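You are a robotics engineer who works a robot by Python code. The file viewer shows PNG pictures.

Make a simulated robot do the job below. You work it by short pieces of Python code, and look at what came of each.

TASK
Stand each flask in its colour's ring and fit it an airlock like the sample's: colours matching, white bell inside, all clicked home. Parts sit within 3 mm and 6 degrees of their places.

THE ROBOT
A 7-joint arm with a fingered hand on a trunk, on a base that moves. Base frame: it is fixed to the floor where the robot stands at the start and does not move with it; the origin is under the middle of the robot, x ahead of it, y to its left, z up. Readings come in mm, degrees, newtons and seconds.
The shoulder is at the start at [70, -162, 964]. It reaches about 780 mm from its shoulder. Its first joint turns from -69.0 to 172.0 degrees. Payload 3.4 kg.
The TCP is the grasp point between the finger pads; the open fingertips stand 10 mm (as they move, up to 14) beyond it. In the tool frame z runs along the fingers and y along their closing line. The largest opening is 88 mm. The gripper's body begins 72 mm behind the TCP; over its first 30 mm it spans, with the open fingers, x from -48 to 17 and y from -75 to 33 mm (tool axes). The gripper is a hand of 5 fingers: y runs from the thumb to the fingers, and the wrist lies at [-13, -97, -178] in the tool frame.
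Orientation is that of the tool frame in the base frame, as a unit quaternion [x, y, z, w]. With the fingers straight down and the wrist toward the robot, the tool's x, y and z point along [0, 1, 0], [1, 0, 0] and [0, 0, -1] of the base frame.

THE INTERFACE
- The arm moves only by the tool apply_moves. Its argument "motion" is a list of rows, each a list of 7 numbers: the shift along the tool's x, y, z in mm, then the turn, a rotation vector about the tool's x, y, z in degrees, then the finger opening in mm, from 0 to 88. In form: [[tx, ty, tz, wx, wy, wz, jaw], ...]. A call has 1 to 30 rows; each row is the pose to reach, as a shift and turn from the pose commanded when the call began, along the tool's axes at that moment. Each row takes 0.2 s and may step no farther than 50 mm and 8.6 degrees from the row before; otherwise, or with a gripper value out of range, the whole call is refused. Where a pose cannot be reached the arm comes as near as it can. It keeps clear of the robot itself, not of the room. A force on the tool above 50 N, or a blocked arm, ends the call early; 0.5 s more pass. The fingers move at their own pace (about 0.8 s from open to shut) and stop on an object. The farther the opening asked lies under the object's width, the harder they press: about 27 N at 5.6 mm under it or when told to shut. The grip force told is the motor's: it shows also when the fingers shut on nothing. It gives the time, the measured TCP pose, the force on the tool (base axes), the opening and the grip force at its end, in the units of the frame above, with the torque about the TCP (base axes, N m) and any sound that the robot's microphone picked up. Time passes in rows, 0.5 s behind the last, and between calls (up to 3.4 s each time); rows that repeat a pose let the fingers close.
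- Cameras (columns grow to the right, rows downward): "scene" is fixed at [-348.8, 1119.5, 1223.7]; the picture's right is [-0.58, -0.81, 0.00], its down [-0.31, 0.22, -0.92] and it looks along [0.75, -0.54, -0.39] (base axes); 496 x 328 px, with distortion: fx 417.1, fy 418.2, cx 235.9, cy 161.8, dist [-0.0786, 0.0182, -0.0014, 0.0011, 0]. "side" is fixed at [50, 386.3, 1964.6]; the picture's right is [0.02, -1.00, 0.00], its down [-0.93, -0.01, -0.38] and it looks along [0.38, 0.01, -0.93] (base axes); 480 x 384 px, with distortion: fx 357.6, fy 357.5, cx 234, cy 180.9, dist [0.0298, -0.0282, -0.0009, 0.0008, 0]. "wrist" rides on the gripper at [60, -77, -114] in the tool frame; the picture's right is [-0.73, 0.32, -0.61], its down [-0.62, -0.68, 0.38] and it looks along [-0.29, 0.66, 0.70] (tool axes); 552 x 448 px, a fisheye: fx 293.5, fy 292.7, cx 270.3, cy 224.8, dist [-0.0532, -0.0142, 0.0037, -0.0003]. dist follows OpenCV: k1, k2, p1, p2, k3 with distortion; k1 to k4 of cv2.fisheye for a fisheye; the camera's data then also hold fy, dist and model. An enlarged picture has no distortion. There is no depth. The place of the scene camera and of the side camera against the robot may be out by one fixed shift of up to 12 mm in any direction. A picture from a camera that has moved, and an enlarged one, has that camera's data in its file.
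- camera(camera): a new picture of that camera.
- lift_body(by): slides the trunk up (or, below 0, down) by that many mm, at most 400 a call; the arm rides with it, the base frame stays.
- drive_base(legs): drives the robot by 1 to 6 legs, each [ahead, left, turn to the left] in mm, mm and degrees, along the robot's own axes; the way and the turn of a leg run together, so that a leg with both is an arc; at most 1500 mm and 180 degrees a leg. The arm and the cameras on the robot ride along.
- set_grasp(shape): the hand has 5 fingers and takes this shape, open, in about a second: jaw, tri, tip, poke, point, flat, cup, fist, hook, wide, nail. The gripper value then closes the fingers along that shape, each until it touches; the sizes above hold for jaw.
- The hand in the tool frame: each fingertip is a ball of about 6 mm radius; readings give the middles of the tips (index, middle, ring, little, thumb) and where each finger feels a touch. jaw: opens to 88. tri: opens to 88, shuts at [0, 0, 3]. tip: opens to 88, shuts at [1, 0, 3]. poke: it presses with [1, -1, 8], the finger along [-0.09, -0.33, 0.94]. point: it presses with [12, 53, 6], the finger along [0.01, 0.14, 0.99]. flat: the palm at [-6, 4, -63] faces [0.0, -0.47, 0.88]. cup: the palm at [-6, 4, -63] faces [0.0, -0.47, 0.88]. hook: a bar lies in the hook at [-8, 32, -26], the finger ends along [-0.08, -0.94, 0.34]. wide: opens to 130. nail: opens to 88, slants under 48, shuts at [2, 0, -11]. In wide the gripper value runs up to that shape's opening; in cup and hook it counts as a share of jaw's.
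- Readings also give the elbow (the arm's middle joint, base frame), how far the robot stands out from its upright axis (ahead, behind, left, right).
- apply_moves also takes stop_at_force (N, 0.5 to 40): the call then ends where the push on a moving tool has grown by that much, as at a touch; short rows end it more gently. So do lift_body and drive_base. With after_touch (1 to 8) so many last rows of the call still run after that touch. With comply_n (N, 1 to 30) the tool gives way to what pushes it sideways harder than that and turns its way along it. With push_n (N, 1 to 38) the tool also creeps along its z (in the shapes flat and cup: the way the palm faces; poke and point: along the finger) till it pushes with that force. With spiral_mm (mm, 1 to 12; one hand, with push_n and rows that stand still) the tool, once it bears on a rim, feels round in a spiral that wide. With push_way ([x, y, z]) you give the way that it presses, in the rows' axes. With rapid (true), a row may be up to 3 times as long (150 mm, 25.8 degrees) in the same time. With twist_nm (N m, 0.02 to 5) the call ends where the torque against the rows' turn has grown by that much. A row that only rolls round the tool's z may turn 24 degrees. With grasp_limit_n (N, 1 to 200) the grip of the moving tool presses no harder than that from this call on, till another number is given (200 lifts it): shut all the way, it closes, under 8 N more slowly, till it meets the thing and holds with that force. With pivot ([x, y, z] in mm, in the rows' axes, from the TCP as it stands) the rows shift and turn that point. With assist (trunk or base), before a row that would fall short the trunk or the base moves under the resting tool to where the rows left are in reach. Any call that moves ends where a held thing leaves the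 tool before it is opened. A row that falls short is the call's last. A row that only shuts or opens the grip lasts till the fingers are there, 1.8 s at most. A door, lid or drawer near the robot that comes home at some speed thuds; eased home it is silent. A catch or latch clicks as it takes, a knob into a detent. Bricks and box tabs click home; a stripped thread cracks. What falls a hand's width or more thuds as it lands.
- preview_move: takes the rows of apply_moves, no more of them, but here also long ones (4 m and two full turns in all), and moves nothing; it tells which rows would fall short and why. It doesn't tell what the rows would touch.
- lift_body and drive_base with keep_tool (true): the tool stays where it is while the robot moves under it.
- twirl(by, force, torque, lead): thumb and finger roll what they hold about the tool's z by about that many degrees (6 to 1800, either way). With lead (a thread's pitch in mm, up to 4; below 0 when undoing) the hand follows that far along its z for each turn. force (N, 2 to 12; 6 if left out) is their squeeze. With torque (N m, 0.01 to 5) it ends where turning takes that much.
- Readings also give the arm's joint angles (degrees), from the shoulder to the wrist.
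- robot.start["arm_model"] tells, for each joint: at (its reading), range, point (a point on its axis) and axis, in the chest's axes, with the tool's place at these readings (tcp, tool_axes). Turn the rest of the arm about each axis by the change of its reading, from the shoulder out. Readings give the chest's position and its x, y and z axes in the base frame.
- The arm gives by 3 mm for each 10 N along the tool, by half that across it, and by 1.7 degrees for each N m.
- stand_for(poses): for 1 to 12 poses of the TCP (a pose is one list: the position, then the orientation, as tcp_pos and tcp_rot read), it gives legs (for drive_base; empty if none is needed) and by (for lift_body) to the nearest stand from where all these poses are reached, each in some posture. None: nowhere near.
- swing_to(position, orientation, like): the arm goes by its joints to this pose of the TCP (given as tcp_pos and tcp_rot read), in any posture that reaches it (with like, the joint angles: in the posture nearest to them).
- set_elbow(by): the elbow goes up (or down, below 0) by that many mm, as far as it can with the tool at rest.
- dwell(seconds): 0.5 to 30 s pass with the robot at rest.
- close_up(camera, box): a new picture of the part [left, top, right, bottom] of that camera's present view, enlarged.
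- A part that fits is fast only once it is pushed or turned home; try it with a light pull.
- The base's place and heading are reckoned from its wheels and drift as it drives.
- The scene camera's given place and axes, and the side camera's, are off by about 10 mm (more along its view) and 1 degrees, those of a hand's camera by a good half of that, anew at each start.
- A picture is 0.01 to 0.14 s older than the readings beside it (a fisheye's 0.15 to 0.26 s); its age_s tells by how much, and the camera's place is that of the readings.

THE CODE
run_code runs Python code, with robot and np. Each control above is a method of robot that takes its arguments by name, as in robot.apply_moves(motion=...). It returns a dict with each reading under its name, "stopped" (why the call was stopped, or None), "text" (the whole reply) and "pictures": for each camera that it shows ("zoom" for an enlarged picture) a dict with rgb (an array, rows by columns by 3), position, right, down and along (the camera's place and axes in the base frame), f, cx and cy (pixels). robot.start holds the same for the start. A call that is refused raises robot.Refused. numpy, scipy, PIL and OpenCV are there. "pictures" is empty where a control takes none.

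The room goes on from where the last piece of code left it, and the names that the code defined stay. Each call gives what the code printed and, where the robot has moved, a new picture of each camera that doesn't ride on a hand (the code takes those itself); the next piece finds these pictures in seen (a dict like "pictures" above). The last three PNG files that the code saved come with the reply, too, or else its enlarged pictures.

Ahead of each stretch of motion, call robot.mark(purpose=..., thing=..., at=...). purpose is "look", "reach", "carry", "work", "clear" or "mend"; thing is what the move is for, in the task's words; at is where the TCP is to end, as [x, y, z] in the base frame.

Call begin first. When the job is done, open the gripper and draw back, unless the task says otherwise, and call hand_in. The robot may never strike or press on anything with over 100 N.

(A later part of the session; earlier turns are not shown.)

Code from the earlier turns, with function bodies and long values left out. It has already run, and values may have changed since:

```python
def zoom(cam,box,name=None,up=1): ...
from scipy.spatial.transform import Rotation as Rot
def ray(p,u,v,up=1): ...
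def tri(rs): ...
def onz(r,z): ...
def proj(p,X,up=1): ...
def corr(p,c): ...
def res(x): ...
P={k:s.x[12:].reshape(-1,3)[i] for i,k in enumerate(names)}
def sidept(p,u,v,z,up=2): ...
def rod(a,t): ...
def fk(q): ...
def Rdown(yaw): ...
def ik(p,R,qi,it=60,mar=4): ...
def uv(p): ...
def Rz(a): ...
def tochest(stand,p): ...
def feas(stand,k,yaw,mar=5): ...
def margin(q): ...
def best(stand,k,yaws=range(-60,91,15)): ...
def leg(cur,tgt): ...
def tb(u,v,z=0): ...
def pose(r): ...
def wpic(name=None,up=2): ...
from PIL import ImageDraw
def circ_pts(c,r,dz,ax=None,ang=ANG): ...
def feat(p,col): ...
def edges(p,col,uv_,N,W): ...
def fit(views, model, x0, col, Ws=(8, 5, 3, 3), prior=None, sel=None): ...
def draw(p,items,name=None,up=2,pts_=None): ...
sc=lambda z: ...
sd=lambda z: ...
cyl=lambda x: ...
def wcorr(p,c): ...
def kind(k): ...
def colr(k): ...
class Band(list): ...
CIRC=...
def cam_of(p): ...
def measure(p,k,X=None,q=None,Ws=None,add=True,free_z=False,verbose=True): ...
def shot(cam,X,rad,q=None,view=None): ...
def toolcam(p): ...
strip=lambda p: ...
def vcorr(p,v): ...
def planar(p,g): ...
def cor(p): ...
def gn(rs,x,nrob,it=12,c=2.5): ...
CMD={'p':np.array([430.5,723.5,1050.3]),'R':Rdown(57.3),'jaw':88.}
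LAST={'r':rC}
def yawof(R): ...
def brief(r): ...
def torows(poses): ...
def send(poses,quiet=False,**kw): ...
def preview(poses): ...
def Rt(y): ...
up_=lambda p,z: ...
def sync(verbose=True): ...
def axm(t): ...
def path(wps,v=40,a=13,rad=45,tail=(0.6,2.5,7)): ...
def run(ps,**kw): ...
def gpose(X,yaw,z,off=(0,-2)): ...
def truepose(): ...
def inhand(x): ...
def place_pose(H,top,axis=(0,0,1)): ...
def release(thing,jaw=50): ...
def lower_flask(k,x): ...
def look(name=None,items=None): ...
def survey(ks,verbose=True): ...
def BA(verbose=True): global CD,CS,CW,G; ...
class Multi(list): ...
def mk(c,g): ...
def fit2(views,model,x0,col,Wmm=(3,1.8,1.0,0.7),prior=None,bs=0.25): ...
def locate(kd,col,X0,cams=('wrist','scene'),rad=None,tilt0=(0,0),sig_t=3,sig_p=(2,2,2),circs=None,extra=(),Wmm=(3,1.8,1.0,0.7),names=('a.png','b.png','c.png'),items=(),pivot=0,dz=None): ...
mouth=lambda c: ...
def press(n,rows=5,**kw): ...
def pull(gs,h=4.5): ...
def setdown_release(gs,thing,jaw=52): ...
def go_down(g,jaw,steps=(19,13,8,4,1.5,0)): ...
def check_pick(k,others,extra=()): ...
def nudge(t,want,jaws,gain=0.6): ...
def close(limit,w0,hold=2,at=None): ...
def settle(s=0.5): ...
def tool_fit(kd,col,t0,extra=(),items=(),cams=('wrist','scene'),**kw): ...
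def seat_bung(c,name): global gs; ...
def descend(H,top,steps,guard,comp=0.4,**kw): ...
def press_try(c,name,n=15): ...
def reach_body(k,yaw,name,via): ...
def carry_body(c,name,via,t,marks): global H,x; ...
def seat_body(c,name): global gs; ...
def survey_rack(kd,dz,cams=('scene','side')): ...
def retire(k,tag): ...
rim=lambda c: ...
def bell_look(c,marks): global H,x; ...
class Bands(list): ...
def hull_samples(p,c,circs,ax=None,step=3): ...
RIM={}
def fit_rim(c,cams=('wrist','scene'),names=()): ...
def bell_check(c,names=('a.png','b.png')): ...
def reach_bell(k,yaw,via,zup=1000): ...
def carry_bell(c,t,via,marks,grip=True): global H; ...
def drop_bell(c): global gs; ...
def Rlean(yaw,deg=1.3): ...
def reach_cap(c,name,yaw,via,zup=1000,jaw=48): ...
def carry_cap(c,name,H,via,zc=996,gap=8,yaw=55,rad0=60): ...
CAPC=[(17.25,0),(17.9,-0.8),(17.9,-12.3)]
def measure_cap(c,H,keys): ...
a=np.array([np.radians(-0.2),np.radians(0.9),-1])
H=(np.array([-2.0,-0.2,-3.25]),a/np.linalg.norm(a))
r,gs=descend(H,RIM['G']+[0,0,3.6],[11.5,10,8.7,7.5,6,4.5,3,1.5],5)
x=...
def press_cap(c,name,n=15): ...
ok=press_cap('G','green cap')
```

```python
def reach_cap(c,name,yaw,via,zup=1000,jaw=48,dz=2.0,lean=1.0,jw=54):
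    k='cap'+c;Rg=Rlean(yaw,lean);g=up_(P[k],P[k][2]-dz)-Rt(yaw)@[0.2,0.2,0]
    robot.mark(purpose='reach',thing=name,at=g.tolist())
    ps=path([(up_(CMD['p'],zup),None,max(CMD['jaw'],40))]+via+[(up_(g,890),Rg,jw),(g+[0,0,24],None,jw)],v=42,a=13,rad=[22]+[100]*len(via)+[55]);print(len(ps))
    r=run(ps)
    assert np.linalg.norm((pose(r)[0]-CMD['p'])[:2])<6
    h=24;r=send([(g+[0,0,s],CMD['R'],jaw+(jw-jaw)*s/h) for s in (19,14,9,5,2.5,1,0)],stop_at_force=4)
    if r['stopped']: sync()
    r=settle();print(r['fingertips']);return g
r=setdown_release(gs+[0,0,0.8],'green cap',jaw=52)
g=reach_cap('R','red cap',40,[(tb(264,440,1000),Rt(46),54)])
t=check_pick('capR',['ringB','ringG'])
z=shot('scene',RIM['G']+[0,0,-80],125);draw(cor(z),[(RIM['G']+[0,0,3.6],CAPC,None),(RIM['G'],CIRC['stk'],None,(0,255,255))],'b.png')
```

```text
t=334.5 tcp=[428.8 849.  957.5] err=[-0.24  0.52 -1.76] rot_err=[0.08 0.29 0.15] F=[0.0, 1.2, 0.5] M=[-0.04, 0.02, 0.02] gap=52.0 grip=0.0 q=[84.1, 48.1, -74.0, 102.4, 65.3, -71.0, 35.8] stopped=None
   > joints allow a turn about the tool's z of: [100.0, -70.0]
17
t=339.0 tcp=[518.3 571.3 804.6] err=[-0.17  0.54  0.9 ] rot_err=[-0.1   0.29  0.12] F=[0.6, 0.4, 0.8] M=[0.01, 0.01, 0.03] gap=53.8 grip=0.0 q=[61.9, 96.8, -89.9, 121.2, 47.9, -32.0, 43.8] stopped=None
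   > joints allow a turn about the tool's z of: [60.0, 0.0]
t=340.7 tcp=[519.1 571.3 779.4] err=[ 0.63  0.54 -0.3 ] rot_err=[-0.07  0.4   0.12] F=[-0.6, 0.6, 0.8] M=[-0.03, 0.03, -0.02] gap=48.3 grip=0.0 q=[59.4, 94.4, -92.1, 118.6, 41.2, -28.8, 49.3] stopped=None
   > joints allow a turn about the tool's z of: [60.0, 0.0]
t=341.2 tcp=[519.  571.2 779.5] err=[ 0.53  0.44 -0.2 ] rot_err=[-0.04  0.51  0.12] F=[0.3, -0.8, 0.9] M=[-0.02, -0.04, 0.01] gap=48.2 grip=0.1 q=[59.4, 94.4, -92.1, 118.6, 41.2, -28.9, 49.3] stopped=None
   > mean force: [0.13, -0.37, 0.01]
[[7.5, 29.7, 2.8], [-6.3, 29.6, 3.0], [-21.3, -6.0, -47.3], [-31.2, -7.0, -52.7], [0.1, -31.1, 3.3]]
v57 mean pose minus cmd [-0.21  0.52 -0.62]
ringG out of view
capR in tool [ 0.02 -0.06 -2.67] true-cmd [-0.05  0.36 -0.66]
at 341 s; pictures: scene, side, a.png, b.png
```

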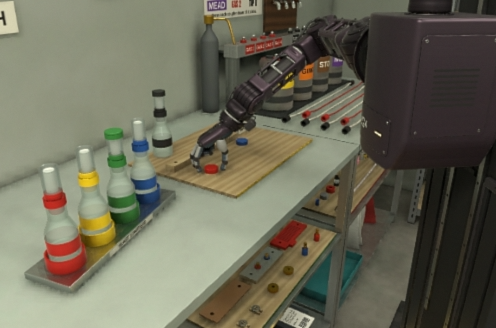

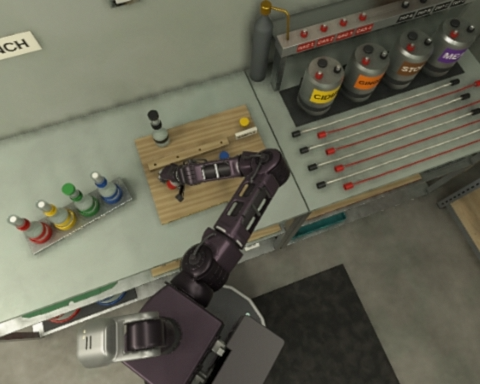

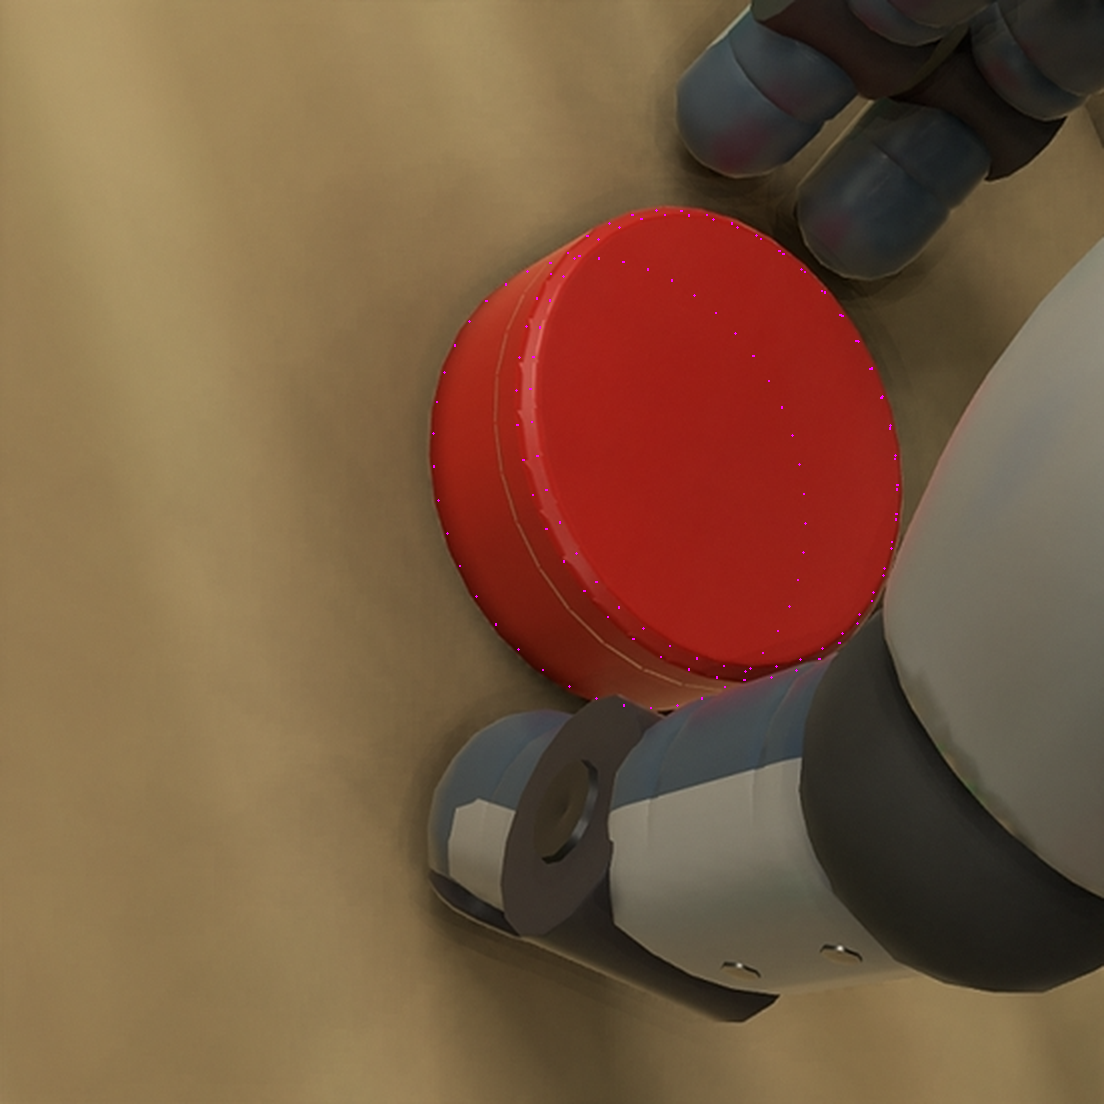

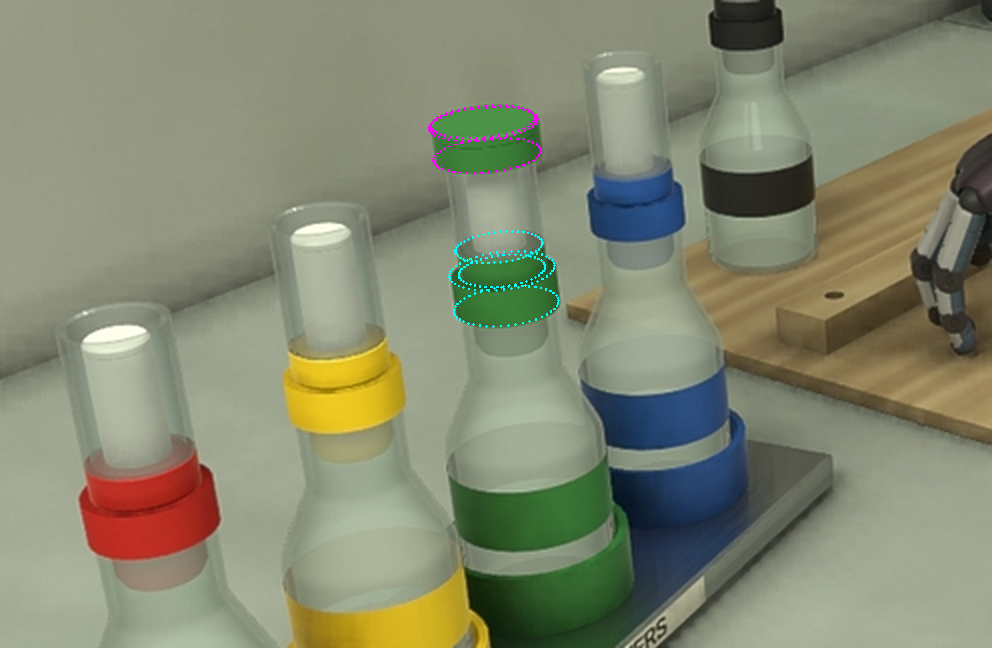

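```python
r=close(20,[],hold=2)
w=look();x,H=tool_fit('cap','R',[-0.3,0,-2.8],cams=('wrist',),sig_t=1.0,names=(),circs=CAPC)
assert 24<r['finger_gap']<32 and np.abs(H[0][:2]).max()<3.5
CMD['jaw']=0
r=carry_cap('R','red cap',(H[0]+[-0.4,0,0],H[1]),[(up_(CMD['p'],870),None,0),(tb(252,440,998),Rt(48),0)],zc=998,rad0=45);print(r['fingertips'],r['touch'])
x,H=measure_cap('R',H,['ringR','ringY','ringG'])
```

```text
t=343.1 tcp=[519.  571.2 779.5] err=[ 0.53  0.44 -0.2 ] rot_err=[-0.04  0.51 -0.02] F=[-0.1, -0.9, -0.2] M=[0.0, 0.01, 0.01] gap=24.5 grip=20.6 q=[59.4, 94.4, -92.1, 118.6, 41.2, -28.8, 49.3] stopped=None
   > mean force: [-0.04, -0.01, 0.02]
   > touch: [[5.9, 17.5, 3.6], [-6.5, 16.1, 3.1], -, -, [-0.5, -18.0, 1.3]]
   > joints allow a turn about the tool's z of: [60.0, 0.0]
[[8.2, 19.1, 3.1], [-7.8, 19.5, 3.7], [-21.0, -5.9, -52.0], [-30.2, -5.9, -57.3], [-0.9, -21.1, 2.5]]
v58 mean pose minus cmd [-0.22  0.51 -0.63]
capR top=[517.86 571.75 783.02] tilt=[ 0.2  -0.51] [wrist 75/109 bias 0.02]
in hand [ 0.61  0.27 -3.94] [0.8  0.28] true-cmd [-0.22  0.51 -0.63]
21
t=347.7 tcp=[338.5 991.7 975.1] err=[0.07 0.33 0.61] rot_err=[-0.26  0.07  0.17] F=[-0.4, -0.7, 0.1] M=[0.0, 0.01, 0.0] gap=24.3 grip=20.0 q=[85.1, 16.1, -69.7, 72.8, 57.5, -75.6, 34.9] stopped=None
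   > touch: [[6.4, 17.4, 3.7], [-6.0, 17.0, 3.5], -, -, [1.8, -16.4, 2.1]]
   > joints allow a turn about the tool's z of: [70.0, -50.0]
t=348.2 tcp=[338.6 991.6 975.1] err=[0.17 0.23 0.61] rot_err=[-0.26  0.07  0.17] F=[0.1, 0.5, -0.4] M=[0.01, 0.0, 0.01] gap=24.3 grip=20.0 q=[85.1, 16.1, -69.7, 72.8, 57.5, -75.6, 34.9] stopped=None
   > mean force: [0.08, -0.26, -0.27]
   > touch: [[6.2, 16.7, 3.5], [-6.5, 16.3, 2.4], -, -, [0.8, -16.8, 1.8]]
[[7.4, 19.5, 4.7], [-8.5, 18.5, 3.4], [-20.7, -3.8, -55.3], [-31.3, -5.0, -59.3], [1.2, -20.4, 2.3]] [[6.2, 16.7, 3.5], [-6.5, 16.3, 2.4], None, None, [0.8, -16.8, 1.8]]
v59 mean pose minus cmd [-0.02  0.32  0.39]
ringG out of view
capR top=[338.13 992.08 978.98] tilt=[-0.44 -0.51] [wrist 68/108 bias -0.00]
in hand [ 0.38  0.69 -4.28] [1.51 0.4 ] true-cmd [-0.17 -0.04  0.2 ]
capR top=[338.32 992.46 978.55] tilt=[-1.54 -0.92] [wrist 69/109 bias 0.05] [scene 81/118 bias -0.00]
in hand [ 0.27  1.11 -3.85] [2.18 1.36] true-cmd [-0.17 -0.04  0.2 ]
stkR top=[337.98 991.83 958.56] tilt=[-0.08  0.39] [wrist 83/94 bias 0.03] [scene 100/128 bias 0.15]
rim R [337.98 991.83 958.56] vs bung [ 0.01 -0.73  0.88]
cap minus rim [ 0.35  0.63 19.99] H [ 0.31  0.96 -4.  ] [1.85 0.88]
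at 348 s; pictures: scene, side, a.png, b.png
```

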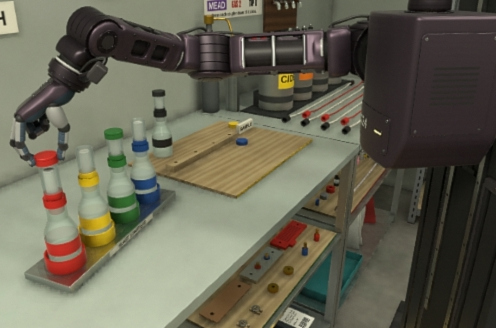

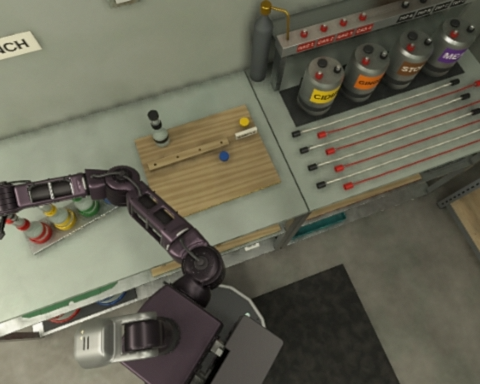

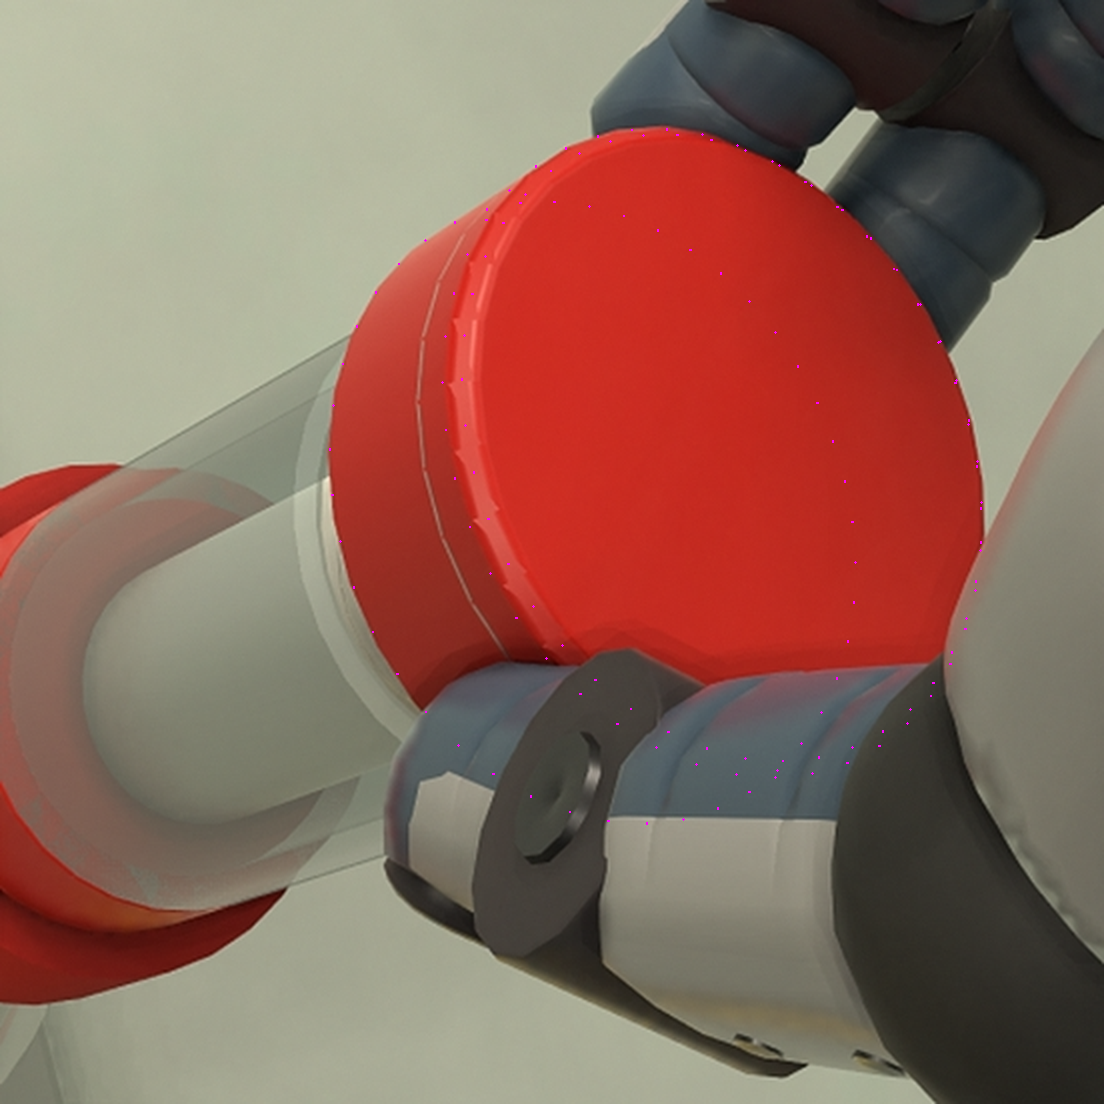

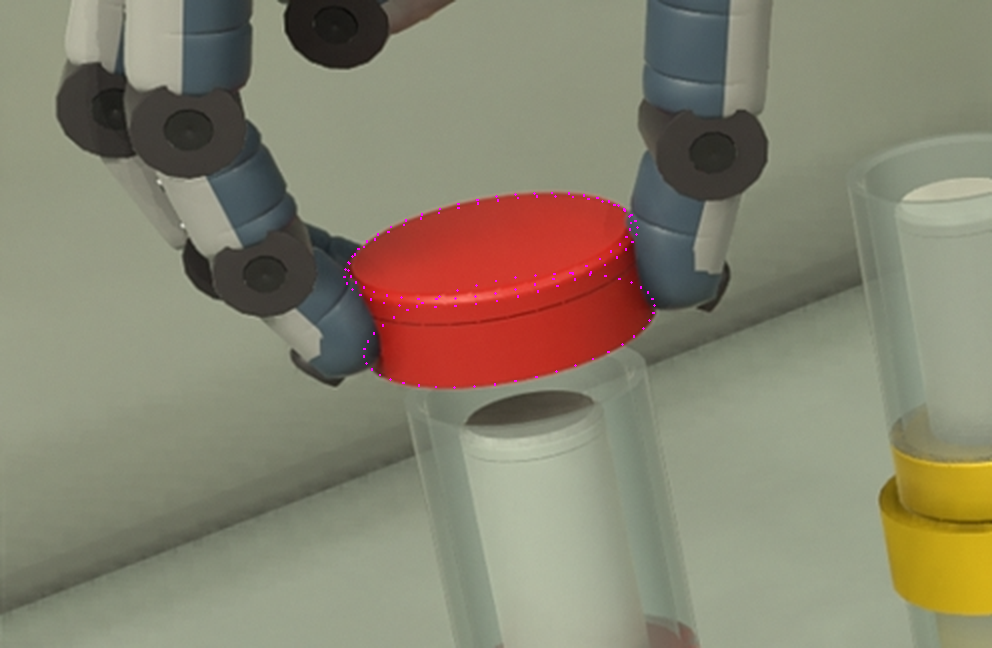

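```python
def seat_cap(c,name,H):
    global gs
    r,gs=descend(H,RIM[c]+[0,0,3.6],[11.5,10,8.7,7.5,6,4.5,3,1.5],5)
    if r['stopped'] or pose(r)[0][2]-gs[2]>3.2 or np.linalg.norm(r['contact_force'])>4:
        print('NOT FREE');return False
    return press_cap(c,name)
ok=seat_cap('R','red cap',H);print(ok)
```

```text
t=350.6 tcp=[339.  990.8 960. ] err=[ 1.   -0.12  0.37] rot_err=[-0.15  0.25 -0.06] F=[-0.8, 0.0, 1.6] M=[0.03, -0.02, 0.01] gap=24.3 grip=19.4 q=[83.9, 17.3, -71.8, 74.0, 57.5, -72.2, 36.5] stopped=None
   > touch: [[5.4, 17.4, 2.8], [-7.2, 17.7, 2.9], -, -, [0.0, -16.7, 1.8]]
   > joints allow a turn about the tool's z of: [70.0, -50.0]
tcp above seated 1.8660706724865577 cmd above 1.5 side [ 1.07 -0.11]
t=351.7 tcp=[337.3 991.4 956.8] err=[-0.7   0.48 -2.83] rot_err=[0.4  0.06 0.16] F=[0.1, -0.5, 14.4] M=[0.05, 0.0, -0.03] gap=24.6 grip=20.1 q=[83.3, 17.4, -71.7, 73.7, 57.0, -71.4, 36.3] stopped=None
   > mean force: [0.19, 0.12, 9.32]
   > touch: [[5.8, 16.4, 3.0], [-6.9, 15.8, 3.1], -, -, [-0.2, -17.7, 1.8]]
   > joints allow a turn about the tool's z of: [70.0, -50.0]
   > heard: snap
sync: dp [  0.19  -0.15 -10.97] dR [-0.01  0.01 -0.01] rms 0.81
pressed [-0.63  0.49 -1.33]
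t=353.3 tcp=[339. 990. 962.] err=[ 1.07 -0.91 -0.63] rot_err=[-0.16  0.13 -0.05] F=[0.2, -0.1, -1.8] M=[-0.02, 0.0, 0.02] gap=24.1 grip=19.6 q=[84.0, 17.5, -71.4, 74.2, 57.6, -72.7, 36.4] stopped=None
   > mean force: [-0.2, -0.06, -1.98]
   > touch: [[5.3, 16.2, 2.5], [-6.8, 17.4, 5.4], -, -, [-1.7, -18.1, 1.9]]
   > joints allow a turn about the tool's z of: [70.0, -50.0]
tcp above seated 3.8660706724865577
True
at 354 s; pictures: scene, side, b.png
```

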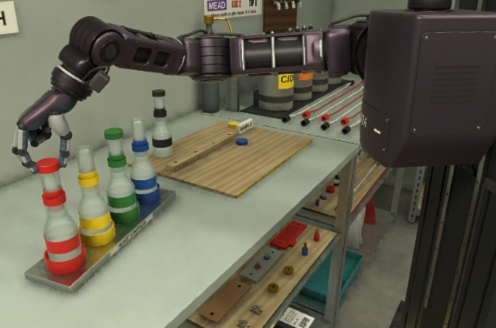

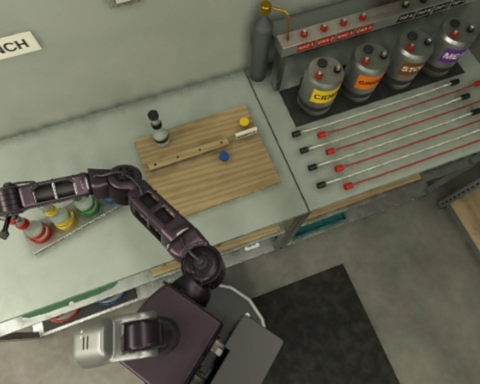

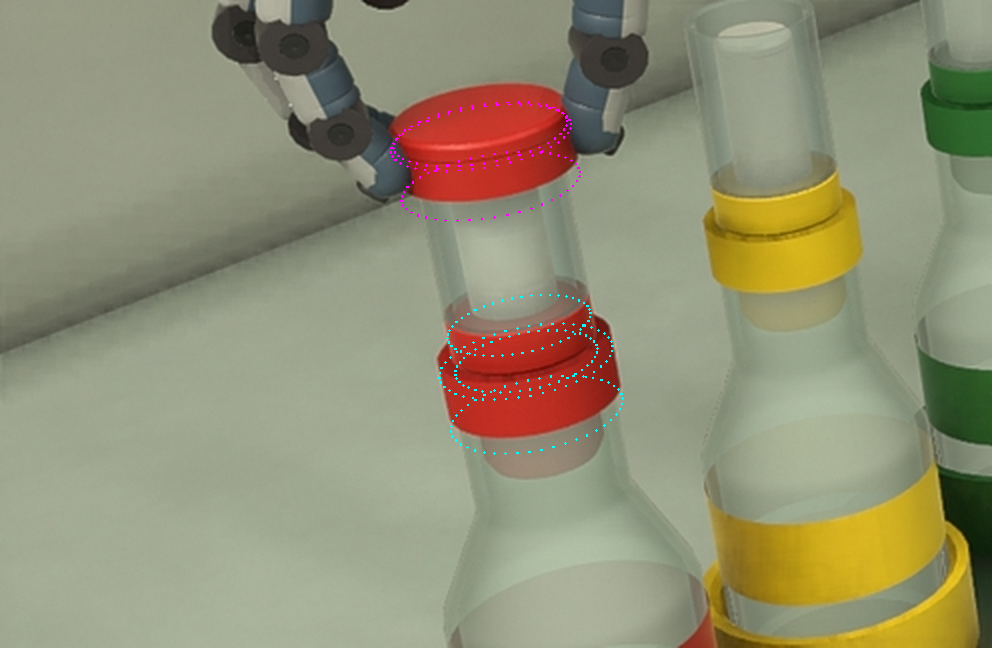

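```python
def dline(p,im,A,B,col=(0,255,255),up=2,n=30):
    d=ImageDraw.Draw(im)
    for u in proj(p,np.linspace(A,B,n),up): d.ellipse([u[0]-.9,u[1]-.9,u[0]+.9,u[1]+.9],fill=col)
for cam,n in (('scene','a.png'),('side','b.png')):
    z=cor(shot(cam,tb(345,80,785),115));im=draw(z,[(P['capB'],CAPC,None),(P['capY'],CAPC,None)])
    for u_,z_ in ((334,787.5),(361,787.5),(334,769.4)): dline(z,im,tb(u_,105,z_),tb(u_,260,z_))
    im.save(n)
def prev_long(wps):
    return robot.preview_move(motion=torows(wps))['text']
for c,yaws in (('B',(60,45,30,-30,-45,-60,-75,-90)),('Y',(20,0,-15,-30,-45,-60,-75,-90))):
    for yw in yaws:
        g=up_(P['cap'+c],779.7)
        t=prev_long([(up_(CMD['p'],1000),CMD['R'],50),(tb(260,440,1000),Rt(40),50),(tb(290,250,960),Rt((40+yw)/2),50),(up_(g,890),Rt(yw),50),(g,Rt(yw),50)])
        print(c,yw,t[:330].replace('\n',' '))
```

```text
B 60 every row is in reach fingertips at the last pose, as now bent (base frame): [[626.0, 406.0, 777.0], [640.0, 404.0, 777.0], [649.0, 379.0, 835.0], [659.0, 376.0, 839.0], [627.0, 366.0, 778.0]]
B 45 every row is in reach fingertips at the last pose, as now bent (base frame): [[631.0, 407.0, 777.0], [644.0, 400.0, 777.0], [647.0, 374.0, 835.0], [656.0, 369.0, 839.0], [622.0, 367.0, 778.0]]
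B 30 every row is in reach fingertips at the last pose, as now bent (base frame): [[636.0, 406.0, 777.0], [648.0, 396.0, 777.0], [643.0, 370.0, 835.0], [650.0, 363.0, 839.0], [617.0, 370.0, 778.0]]
B -30 every row is in reach fingertips at the last pose, as now bent (base frame): [[649.0, 390.0, 777.0], [647.0, 375.0, 777.0], [622.0, 366.0, 835.0], [619.0, 357.0, 839.0], [609.0, 389.0, 778.0]]
B -45 every row is in reach fingertips at the last pose, as now bent (base frame): [[650.0, 385.0, 777.0], [643.0, 371.0, 777.0], [617.0, 369.0, 835.0], [612.0, 360.0, 839.0], [610.0, 394.0, 778.0]]
B -60 every row is in reach fingertips at the last pose, as now bent (base frame): [[649.0, 380.0, 777.0], [639.0, 368.0, 777.0], [613.0, 373.0, 835.0], [606.0, 366.0, 839.0], [613.0, 399.0, 778.0]]
B -75 every row is in reach fingertips at the last pose, as now bent (base frame): [[646.0, 375.0, 777.0], [634.0, 366.0, 777.0], [610.0, 377.0, 835.0], [601.0, 372.0, 839.0], [616.0, 403.0, 778.0]]
B -90 every row is in reach fingertips at the last pose, as now bent (base frame): [[643.0, 371.0, 777.0], [629.0, 366.0, 777.0], [608.0, 383.0, 835.0], [599.0, 380.0, 839.0], [621.0, 406.0, 778.0]]
Y 20 would fall short: row 4, 5 (row 4: the arm is stretched; short by 25.0 mm and 1.0 degrees; no clear posture reaches the last pose from here; it does with the base 0.0 mm ahead and -100.0 to the left; with assist the robot looks for a place from which the rows are in reach) fingertips at the last pose, as now bent (base frame): [
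Y 0 would fall short: row 5 (row 5: the arm is stretched; short by 49.0 mm and 0.0 degrees; the last pose is in reach with the trunk moved by -50.0 mm; with assist the robot looks for a place from which the rows are in reach) fingertips at the last pose, as now bent (base frame): [[791.0, 323.0, 777.0], [796.0, 309.0, 777.0], [779.0
Y -15 every row is in reach fingertips at the last pose, as now bent (base frame): [[794.0, 319.0, 777.0], [795.0, 304.0, 777.0], [774.0, 289.0, 835.0], [774.0, 278.0, 839.0], [755.0, 307.0, 778.0]]
Y -30 every row is in reach fingertips at the last pose, as now bent (base frame): [[796.0, 314.0, 777.0], [793.0, 299.0, 777.0], [768.0, 290.0, 835.0], [766.0, 280.0, 839.0], [755.0, 312.0, 778.0]]
Y -45 every row is in reach fingertips at the last pose, as now bent (base frame): [[796.0, 308.0, 777.0], [790.0, 295.0, 777.0], [764.0, 292.0, 835.0], [758.0, 284.0, 839.0], [756.0, 318.0, 778.0]]
Y -60 every row is in reach fingertips at the last pose, as now bent (base frame): [[795.0, 303.0, 777.0], [785.0, 292.0, 777.0], [759.0, 296.0, 835.0], [752.0, 289.0, 839.0], [759.0, 322.0, 778.0]]
Y -75 would fall short: row 5 (row 5: the arm is stretched; short by 38.0 mm and 0.0 degrees; the last pose is in reach with the trunk moved by -50.0 mm; with assist the robot looks for a place from which the rows are in reach) fingertips at the last pose, as now bent (base frame): [[793.0, 298.0, 777.0], [780.0, 290.0, 777.0], [756.0
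Y -90 would fall short: row 4, 5 (row 4: joint 1 at its end (1 is at the shoulder); short by 20.0 mm and 5.0 degrees; no clear posture reaches the last pose from here; it does with the base 0.0 mm ahead and -100.0 to the left; with assist the robot looks for a place from which the rows are in reach) fingertips at the last pose, as now
at 354 s; pictures: scene, side, a.png, b.png
```

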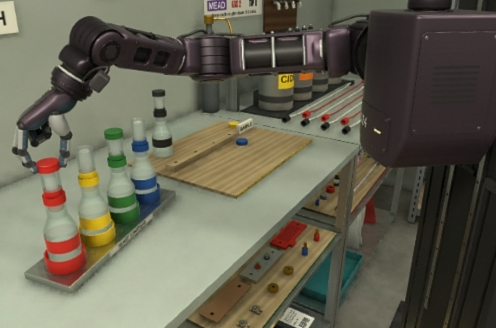

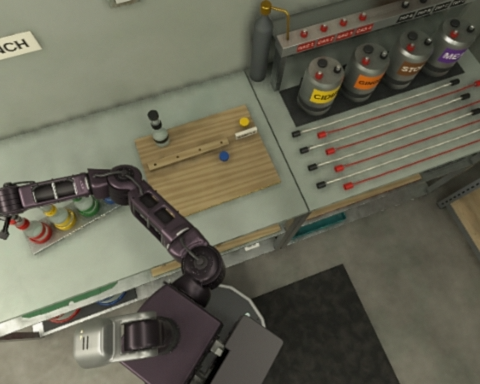

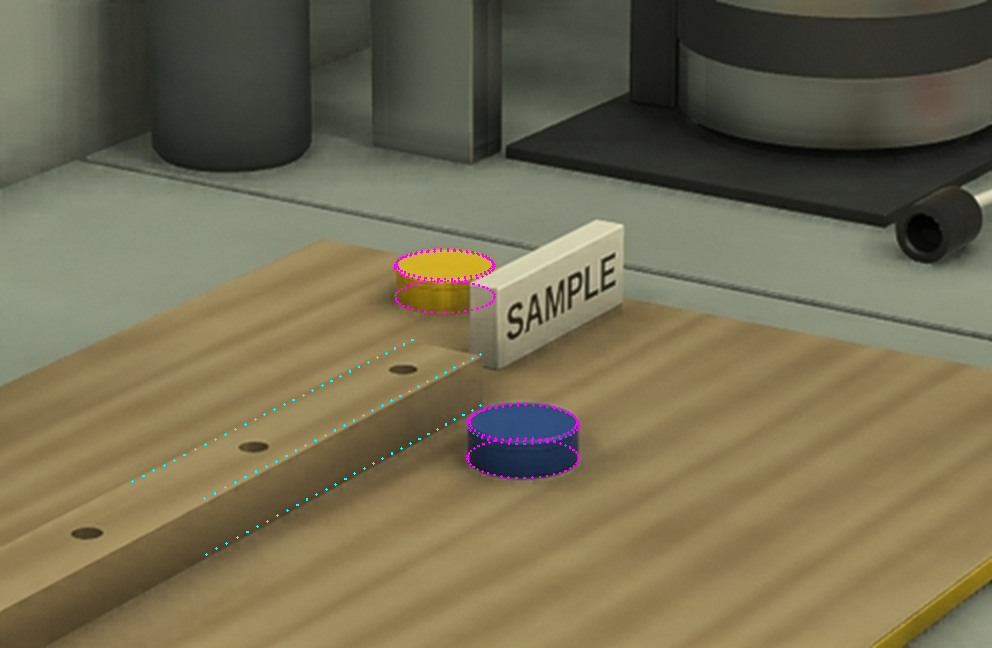

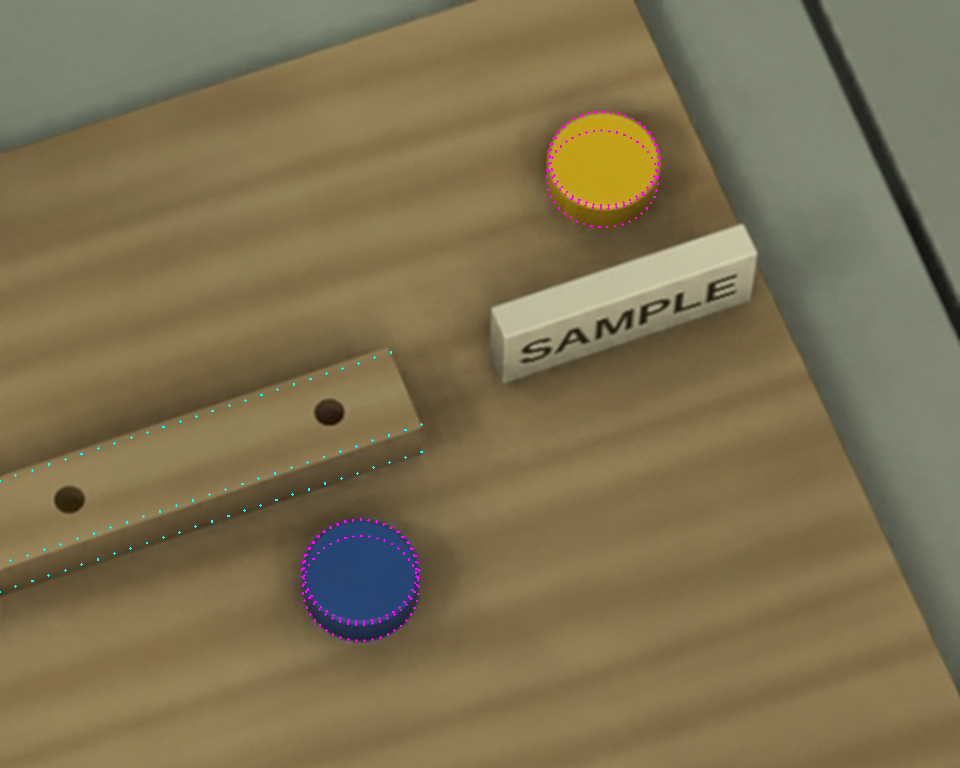

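```python
zs=cor(shot('scene',tb(345,80,785),115));zd=cor(shot('side',tb(345,80,785),115))
def tri2(a,b):
    o1,d1=ray(zs,(a[0]+.5)/2-.5,(a[1]+.5)/2-.5);o2,d2=ray(zd,(b[0]+.5)/2-.5,(b[1]+.5)/2-.5)
    d1=d1/np.linalg.norm(d1);d2=d2/np.linalg.norm(d2)
    s=np.linalg.lstsq(np.stack([d1,-d2],1),o2-o1,rcond=None)[0];A=o1+s[0]*d1;B=o2+s[1]*d2;return (A+B)/2,np.linalg.norm(A-B)
for n,a,b in (('top back near',(471,286),(491,308)),('top front near',(496,290),(503,334)),('top back far',(598,220),(744,225)),('top front far',(624,225),(757,251)),('bot front near',(497,367),(504,382)),('bot front far',(622,304),(751,300))):
    X,e=tri2(a,b);print(n,np.round(uv(X),1),X[2].round(1),e.round(1))
print(uv(P['capY']),uv(P['capB']))
print([ (j['at'],j['range']) for j in robot.start['arm_model']['joints']] if 'joints' in robot.start['arm_model'] else robot.start['arm_model'])
for yw in (-60,-63,-66,-69,-72):
    g=up_(P['capY'],779.7)
    t=prev_long([(up_(CMD['p'],1000),CMD['R'],50),(tb(260,440,1000),Rt(40),50),(tb(290,250,960),Rt((40+yw)/2),50),(up_(g,890),Rt(yw),50),(g,Rt(yw),50)])
    print(yw,t[:200].replace('\n',' '))
for yw in (55,60,65,70,75):
    g=up_(P['capB'],779.7)
    t=prev_long([(up_(CMD['p'],1000),CMD['R'],50),(tb(260,440,1000),Rt(55),50),(tb(290,250,960),Rt((55+yw)/2),50),(up_(g,890),Rt(yw),50),(g,Rt(yw),50)])
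    print('B',yw,t[:200].replace('\n',' '))
print(robot.preview_move(motion=torows([(up_(CMD['p'],1000),CMD['R'],50)])).keys())
```

```text
top back near [359.2  72.2 797.8] 797.8 0.7
top front near [349.2  72.1 798.1] 798.1 0.7
top back far [359.1 -12.2 798.7] 798.7 0.1
top front far [348.9 -12.6 798.6] 798.6 0.6
bot front near [348.   72.1 770.4] 770.4 0.7
bot front far [348.7 -12.5 768.9] 768.9 0.3
[406.13  15.62 781.68] [296.28 139.09 781.69]
{'at': [109.91, 66.35, -89.35, 117.78, 76.83, -80.01, 52.46], 'range': [[-66.0, 170.0], [-23.0, 147.0], [-147.0, 147.0], [2.0, 144.0], [-164.0, 164.0], [-81.0, 81.0], [-172.0, 172.0]], 'point': [[69.5, -93.2, -8.8], [69.5, -159.8, -8.6], [104.5, -244.6, 4.2], [210.5, -431.2, 43.4], [280.0, -383.6, 69.6], [383.5, -244.8, 108.7], [416.6, -244.8, 64.8]], 'axis': [[0.0, -1.0, 0.002], [0.341, -0.0019, -0.9401], [0.3771, -0.9157, 0.1386], [-0.3507, -0.0027, 0.9365], [0.5826, 0.7823, 0.2204], [0.634, -0.6071, 0.4791], [0.6019, -0.0016, -0.7985]], 'slides': [False, False, False, False, False, False, False], 'tcp': [480.4, -232.6, -69.2], 'tool_axes': [[-0.0013, 1.0, -0.0029], [1.0, 0.0013, 0.0002], [0.0002, -0.0029, -1.0]]}
-60 every row is in reach fingertips at the last pose, as now bent (base frame): [[795.0, 303.0, 777.0], [785.0, 292.0, 777.0], [759.0, 296.0, 835.0], [752.0, 289.0, 839.0], [759.0, 322.0, 778.0]]
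-63 every row is in reach fingertips at the last pose, as now bent (base frame): [[795.0, 302.0, 777.0], [784.0, 291.0, 777.0], [759.0, 297.0, 835.0], [751.0, 290.0, 839.0], [760.0, 323.0, 778.0]]
-66 would fall short: row 5 (row 5: the arm is stretched; short by 6.0 mm and 0.0 degrees; another posture of the arm reaches the last pose; with assist the robot looks for a place from which the rows are
-69 would fall short: row 5 (row 5: the arm is stretched; short by 13.0 mm and 0.0 degrees; the last pose is in reach with the trunk moved by -50.0 mm; with assist the robot looks for a place from which t
-72 would fall short: row 5 (row 5: the arm is stretched; short by 25.0 mm and 0.0 degrees; the last pose is in reach with the trunk moved by -50.0 mm; with assist the robot looks for a place from which t
B 55 every row is in reach fingertips at the last pose, as now bent (base frame): [[627.0, 407.0, 777.0], [642.0, 403.0, 777.0], [649.0, 377.0, 835.0], [658.0, 374.0, 839.0], [625.0, 366.0, 778.0]]
B 60 every row is in reach fingertips at the last pose, as now bent (base frame): [[626.0, 406.0, 777.0], [640.0, 404.0, 777.0], [649.0, 379.0, 835.0], [659.0, 376.0, 839.0], [627.0, 366.0, 778.0]]
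B 65 every row is in reach fingertips at the last pose, as now bent (base frame): [[624.0, 406.0, 777.0], [639.0, 405.0, 777.0], [650.0, 381.0, 835.0], [660.0, 379.0, 839.0], [629.0, 365.0, 778.0]]
B 70 every row is in reach fingertips at the last pose, as now bent (base frame): [[622.0, 405.0, 777.0], [637.0, 406.0, 777.0], [650.0, 383.0, 835.0], [660.0, 382.0, 839.0], [631.0, 365.0, 778.0]]
B 75 every row is in reach fingertips at the last pose, as now bent (base frame): [[621.0, 405.0, 777.0], [635.0, 406.0, 777.0], [651.0, 385.0, 835.0], [661.0, 385.0, 839.0], [632.0, 366.0, 778.0]]
dict_keys(['stopped', 'text', 'every row is in reach', 'fingertips at the last pose, as now bent (base frame)', 'pictures'])
at 354 s; pictures: scene, side, 788_zoom.png, 789_zoom.png
```

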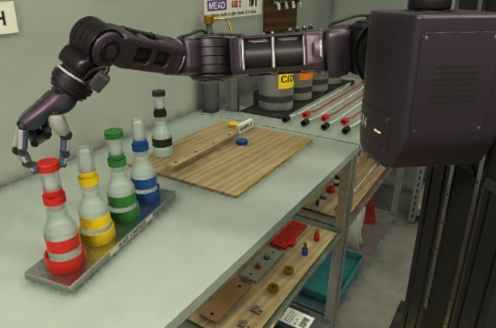

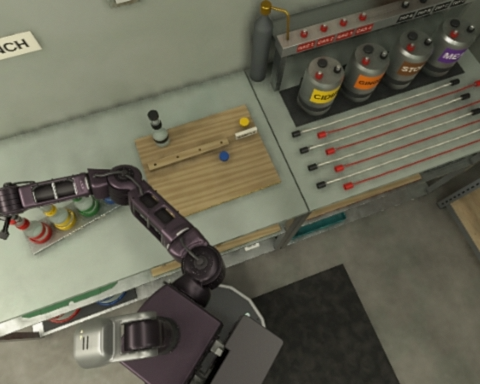

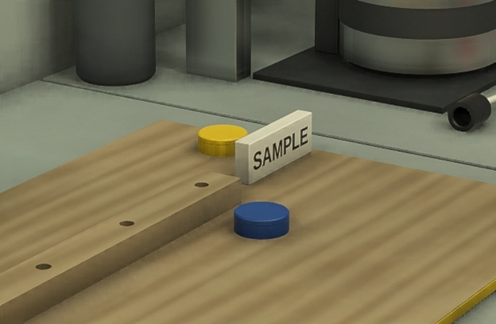

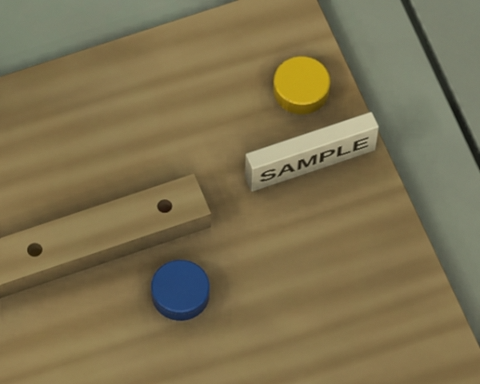

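```python
r=setdown_release(gs+[-0.4,0.8,1.0],'red cap',jaw=52)
g=reach_cap('B','blue cap',-63,[(tb(255,520,1002),Rt(18),54),(tb(282,260,975),Rt(-40),54)],jaw=47,jw=52)
t=check_pick('capB',['capY'])
z=shot('scene',P['capB']+[0,0,15],70);draw(cor(z),[(P['capB'],CAPC,None)],'b.png')
z=shot('scene',RIM['R']+[0,0,-85],125);draw(cor(z),[(RIM['R']+[0,0,3.6],CAPC,None),(RIM['R'],CIRC['stk'],None,(0,255,255))],'c.png')
```

```text
t=355.6 tcp=[338.6 993.1 958.5] err=[ 1.07  1.39 -0.33] rot_err=[-0.16  0.13 -0.05] F=[-0.7, 0.5, -0.1] M=[-0.02, -0.03, 0.03] gap=51.2 grip=0.0 q=[83.6, 17.2, -71.5, 73.7, 57.2, -72.3, 36.3] stopped=None
   > joints allow a turn about the tool's z of: [70.0, -50.0]
27
would fall short: row 13, 14, 15, 16, 17, 18, 19, 20, 21, 22, 23, 24, 25, 26, 27 (row 13: joint 3, 6 at its end (1 is at the shoulder); short by 17.0 mm and 4.0 degrees; another posture of the arm reaches the last pose; with assist the robot looks for a place from which the rows are in reach)
fingertips at the last pose, as now bent (base frame): [[658.0, 371.0, 802.0], [647.0, 359.0, 802.0], [611.0, 375.0, 852.0], [603.0, 368.0, 857.0], [605.0, 409.0, 801.0]]
Traceback (most recent call last):
  File "code109", line 2, in <module>
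    g=reach_cap('B','blue cap',-63,[(tb(255,520,1002),Rt(18),54),(tb(282,260,975),Rt(-40),54)],jaw=47,jw=52)
  File "code104", line 5, in reach_cap
    r=run(ps)
  File "code32", line 22, in run
    if not t.startswith('every row is in reach'): print(t); raise RuntimeError('unreachable')
                                                            ^^^^^^^^^^^^^^^^^^^^^^^^^^^^^^^^^
RuntimeError: unreachable
at 356 s; pictures: scene, side
```

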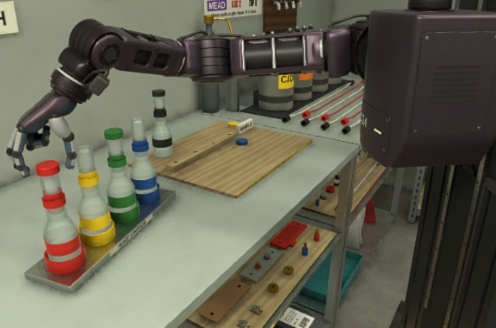

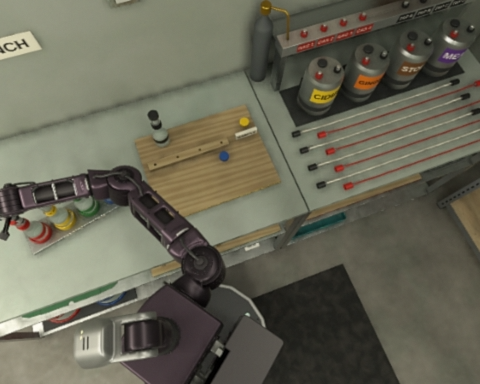

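```python
AM=robot.start['arm_model'];Q0=np.array(AM['at']);RNG=np.array(AM['range']);PT=np.array(AM['point']);AXS=np.array(AM['axis']);AXS/=np.linalg.norm(AXS,axis=1)[:,None]
r0=LAST['r'];CH=np.array(r0['chest position']);CA=np.array(r0['chest axes']).T
def fk(q):
    R=np.eye(3);t=np.zeros(3);pts=[];ax=[]
    for i in range(7):
        pts.append(R@PT[i]+t);ax.append(R@AXS[i])
        Ri=Rot.from_rotvec(AXS[i]*np.radians(q[i]-Q0[i])).as_matrix();t=R@(PT[i]-Ri@PT[i])+t;R=R@Ri
    return CH+CA@(R@np.array(AM['tcp'])+t),CA@R@np.array(AM['tool_axes']).T,CH+np.array(pts)@CA.T,np.array(ax)@CA.T
q=np.array(r0['joint angles']);p_,R_,pts,ax=fk(q);print(p_,pose(r0)[0],np.degrees(Rot.from_matrix(R_@pose(r0)[1].T).as_rotvec()),pts[3],r0['elbow'])
def ik(q,p,R,it=30):
    q=q.copy()
    for _ in range(it):
        p_,R_,pts,ax=fk(q);e=np.r_[p-p_,200*Rot.from_matrix(R@R_.T).as_rotvec()]
        J=np.vstack([np.cross(ax,p_-pts).T,200*ax.T]);dq=J.T@np.linalg.solve(J@J.T+25*np.eye(6),e)
        q+=np.clip(np.degrees(dq),-8,8);q=np.clip(q,RNG[:,0],RNG[:,1])
        if np.linalg.norm(e)<0.05: break
    return q,np.linalg.norm(e)
def trace(ps,every=3):
    q=np.array(LAST['r']['joint angles'])
    for i,(p,R,j) in enumerate(ps):
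        q,e=ik(q,p,R)
        if i%every==0 or i==len(ps)-1: print(i+1,np.round(uv(p)),np.round(q),round(e,1),'elbow',np.round(uv(fk(q)[2][3])))
def plan_reach(c,yaw,via,zup=1000,jw=52,zg=890):
    k='cap'+c;Rg=Rlean(yaw,1.0);g=up_(P[k],P[k][2]-2)
    return path([(up_(CMD['p'],zup),None,max(CMD['jaw'],40))]+via+[(up_(g,zg),Rg,jw),(g+[0,0,24],None,jw)],v=42,a=13,rad=[22]+[100]*len(via)+[55])
for yaw,via in ((-63,[(tb(255,480,1000),Rt(45),52),(tb(285,260,940),Rt(-5),52)]),(60,[(tb(255,480,1000),Rt(52),52),(tb(280,260,950),Rt(52),52)])):
    ps=plan_reach('B',yaw,via,zg=860);print(yaw,len(ps),robot.preview_move(motion=torows(ps[:30]))['text'][:250]);trace(ps)
```

```text
[336.95 992.66 949.61] [338.6 993.1 958.5] [-0.07 -0.1   0.05] [ 394.13  644.44 1067.75] [363.4, 636.7, 1083.2]
-63 30 every row is in reach
fingertips at the last pose, as now bent (base frame): [[658.0, 371.0, 802.0], [648.0, 359.0, 802.0], [611.0, 375.0, 852.0], [603.0, 368.0, 857.0], [605.0, 409.0, 801.0]]
1 [237. 808. 967.] [ 85.  17. -71.  74.  58. -74.  36.] 0.0 elbow [ 168.  464. 1077.]
4 [ 241.  738. 1000.] [ 87.  29. -68.  90.  62. -81.  40.] 0.0 elbow [ 189.  402. 1087.]
7 [ 248.  616. 1000.] [ 88.  51. -70. 111.  68. -81.  45.] 0.0 elbow [ 191.  283. 1094.]
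10 [256. 494. 995.] [ 86.  73. -67. 123.  72. -79.  43.] 0.0 elbow [ 149.  173. 1095.]
13 [269. 381. 973.] [ 82.  93. -69. 128.  69. -76.  51.] 0.0 elbow [  80.   96. 1103.]
16 [280. 293. 946.] [ 79. 104. -73. 128.  61. -75.  65.] 0.0 elbow [  33.   64. 1112.]
19 [288. 229. 917.] [ 76. 107. -79. 125.  54. -78.  81.] 0.0 elbow [  18.   57. 1116.]
22 [292. 181. 887.] [ 67. 106. -78. 119.  51. -81. 100.] 4.0 elbow [  27.   62. 1123.]
25 [296. 145. 842.] [ 54. 102. -76. 110.  51. -81. 117.] 0.3 elbow [  48.   74. 1122.]
28 [296. 139. 809.] [ 52.  99. -79. 106.  50. -78. 122.] 0.0 elbow [  59.   80. 1111.]
30 [296. 139. 804.] [ 52.  99. -80. 106.  49. -77. 122.] 0.0 elbow [  61.   81. 1110.]
60 25 every row is in reach
fingertips at the last pose, as now bent (base frame): [[627.0, 419.0, 802.0], [642.0, 417.0, 802.0], [649.0, 377.0, 852.0], [659.0, 375.0, 857.0], [624.0, 354.0, 801.0]]
1 [237. 808. 968.] [ 85.  17. -71.  74.  58. -74.  36.] 0.0 elbow [ 168.  464. 1077.]
4 [ 241.  736. 1000.] [ 87.  30. -68.  90.  62. -80.  39.] 0.0 elbow [ 190.  399. 1086.]
7 [ 248.  611. 1000.] [ 85.  52. -66. 110.  69. -81.  39.] 0.0 elbow [ 190.  278. 1085.]
10 [256. 487. 995.] [ 81.  76. -62. 120.  79. -75.  29.] 0.0 elbow [ 141.  162. 1090.]
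13 [268. 364. 974.] [ 75.  99. -64. 119.  92. -61.   6.] 0.0 elbow [  56.   78. 1112.]
16 [282. 247. 934.] [ 76. 111. -77. 106. 110. -53. -28.] 0.0 elbow [  -3.   49. 1124.]
19 [294. 156. 864.] [ 84. 110. -97.  84. 127. -55. -64.] 0.0 elbow [  -2.   48. 1101.]
22 [296. 139. 815.] [  88.  107. -110.   76.  136.  -51.  -77.] 0.0 elbow [  13.   55. 1089.]
25 [296. 139. 804.] [  89.  106. -113.   75.  138.  -50.  -79.] 0.0 elbow [  17.   57. 1086.]
at 356 s; pictures: scene, side
```

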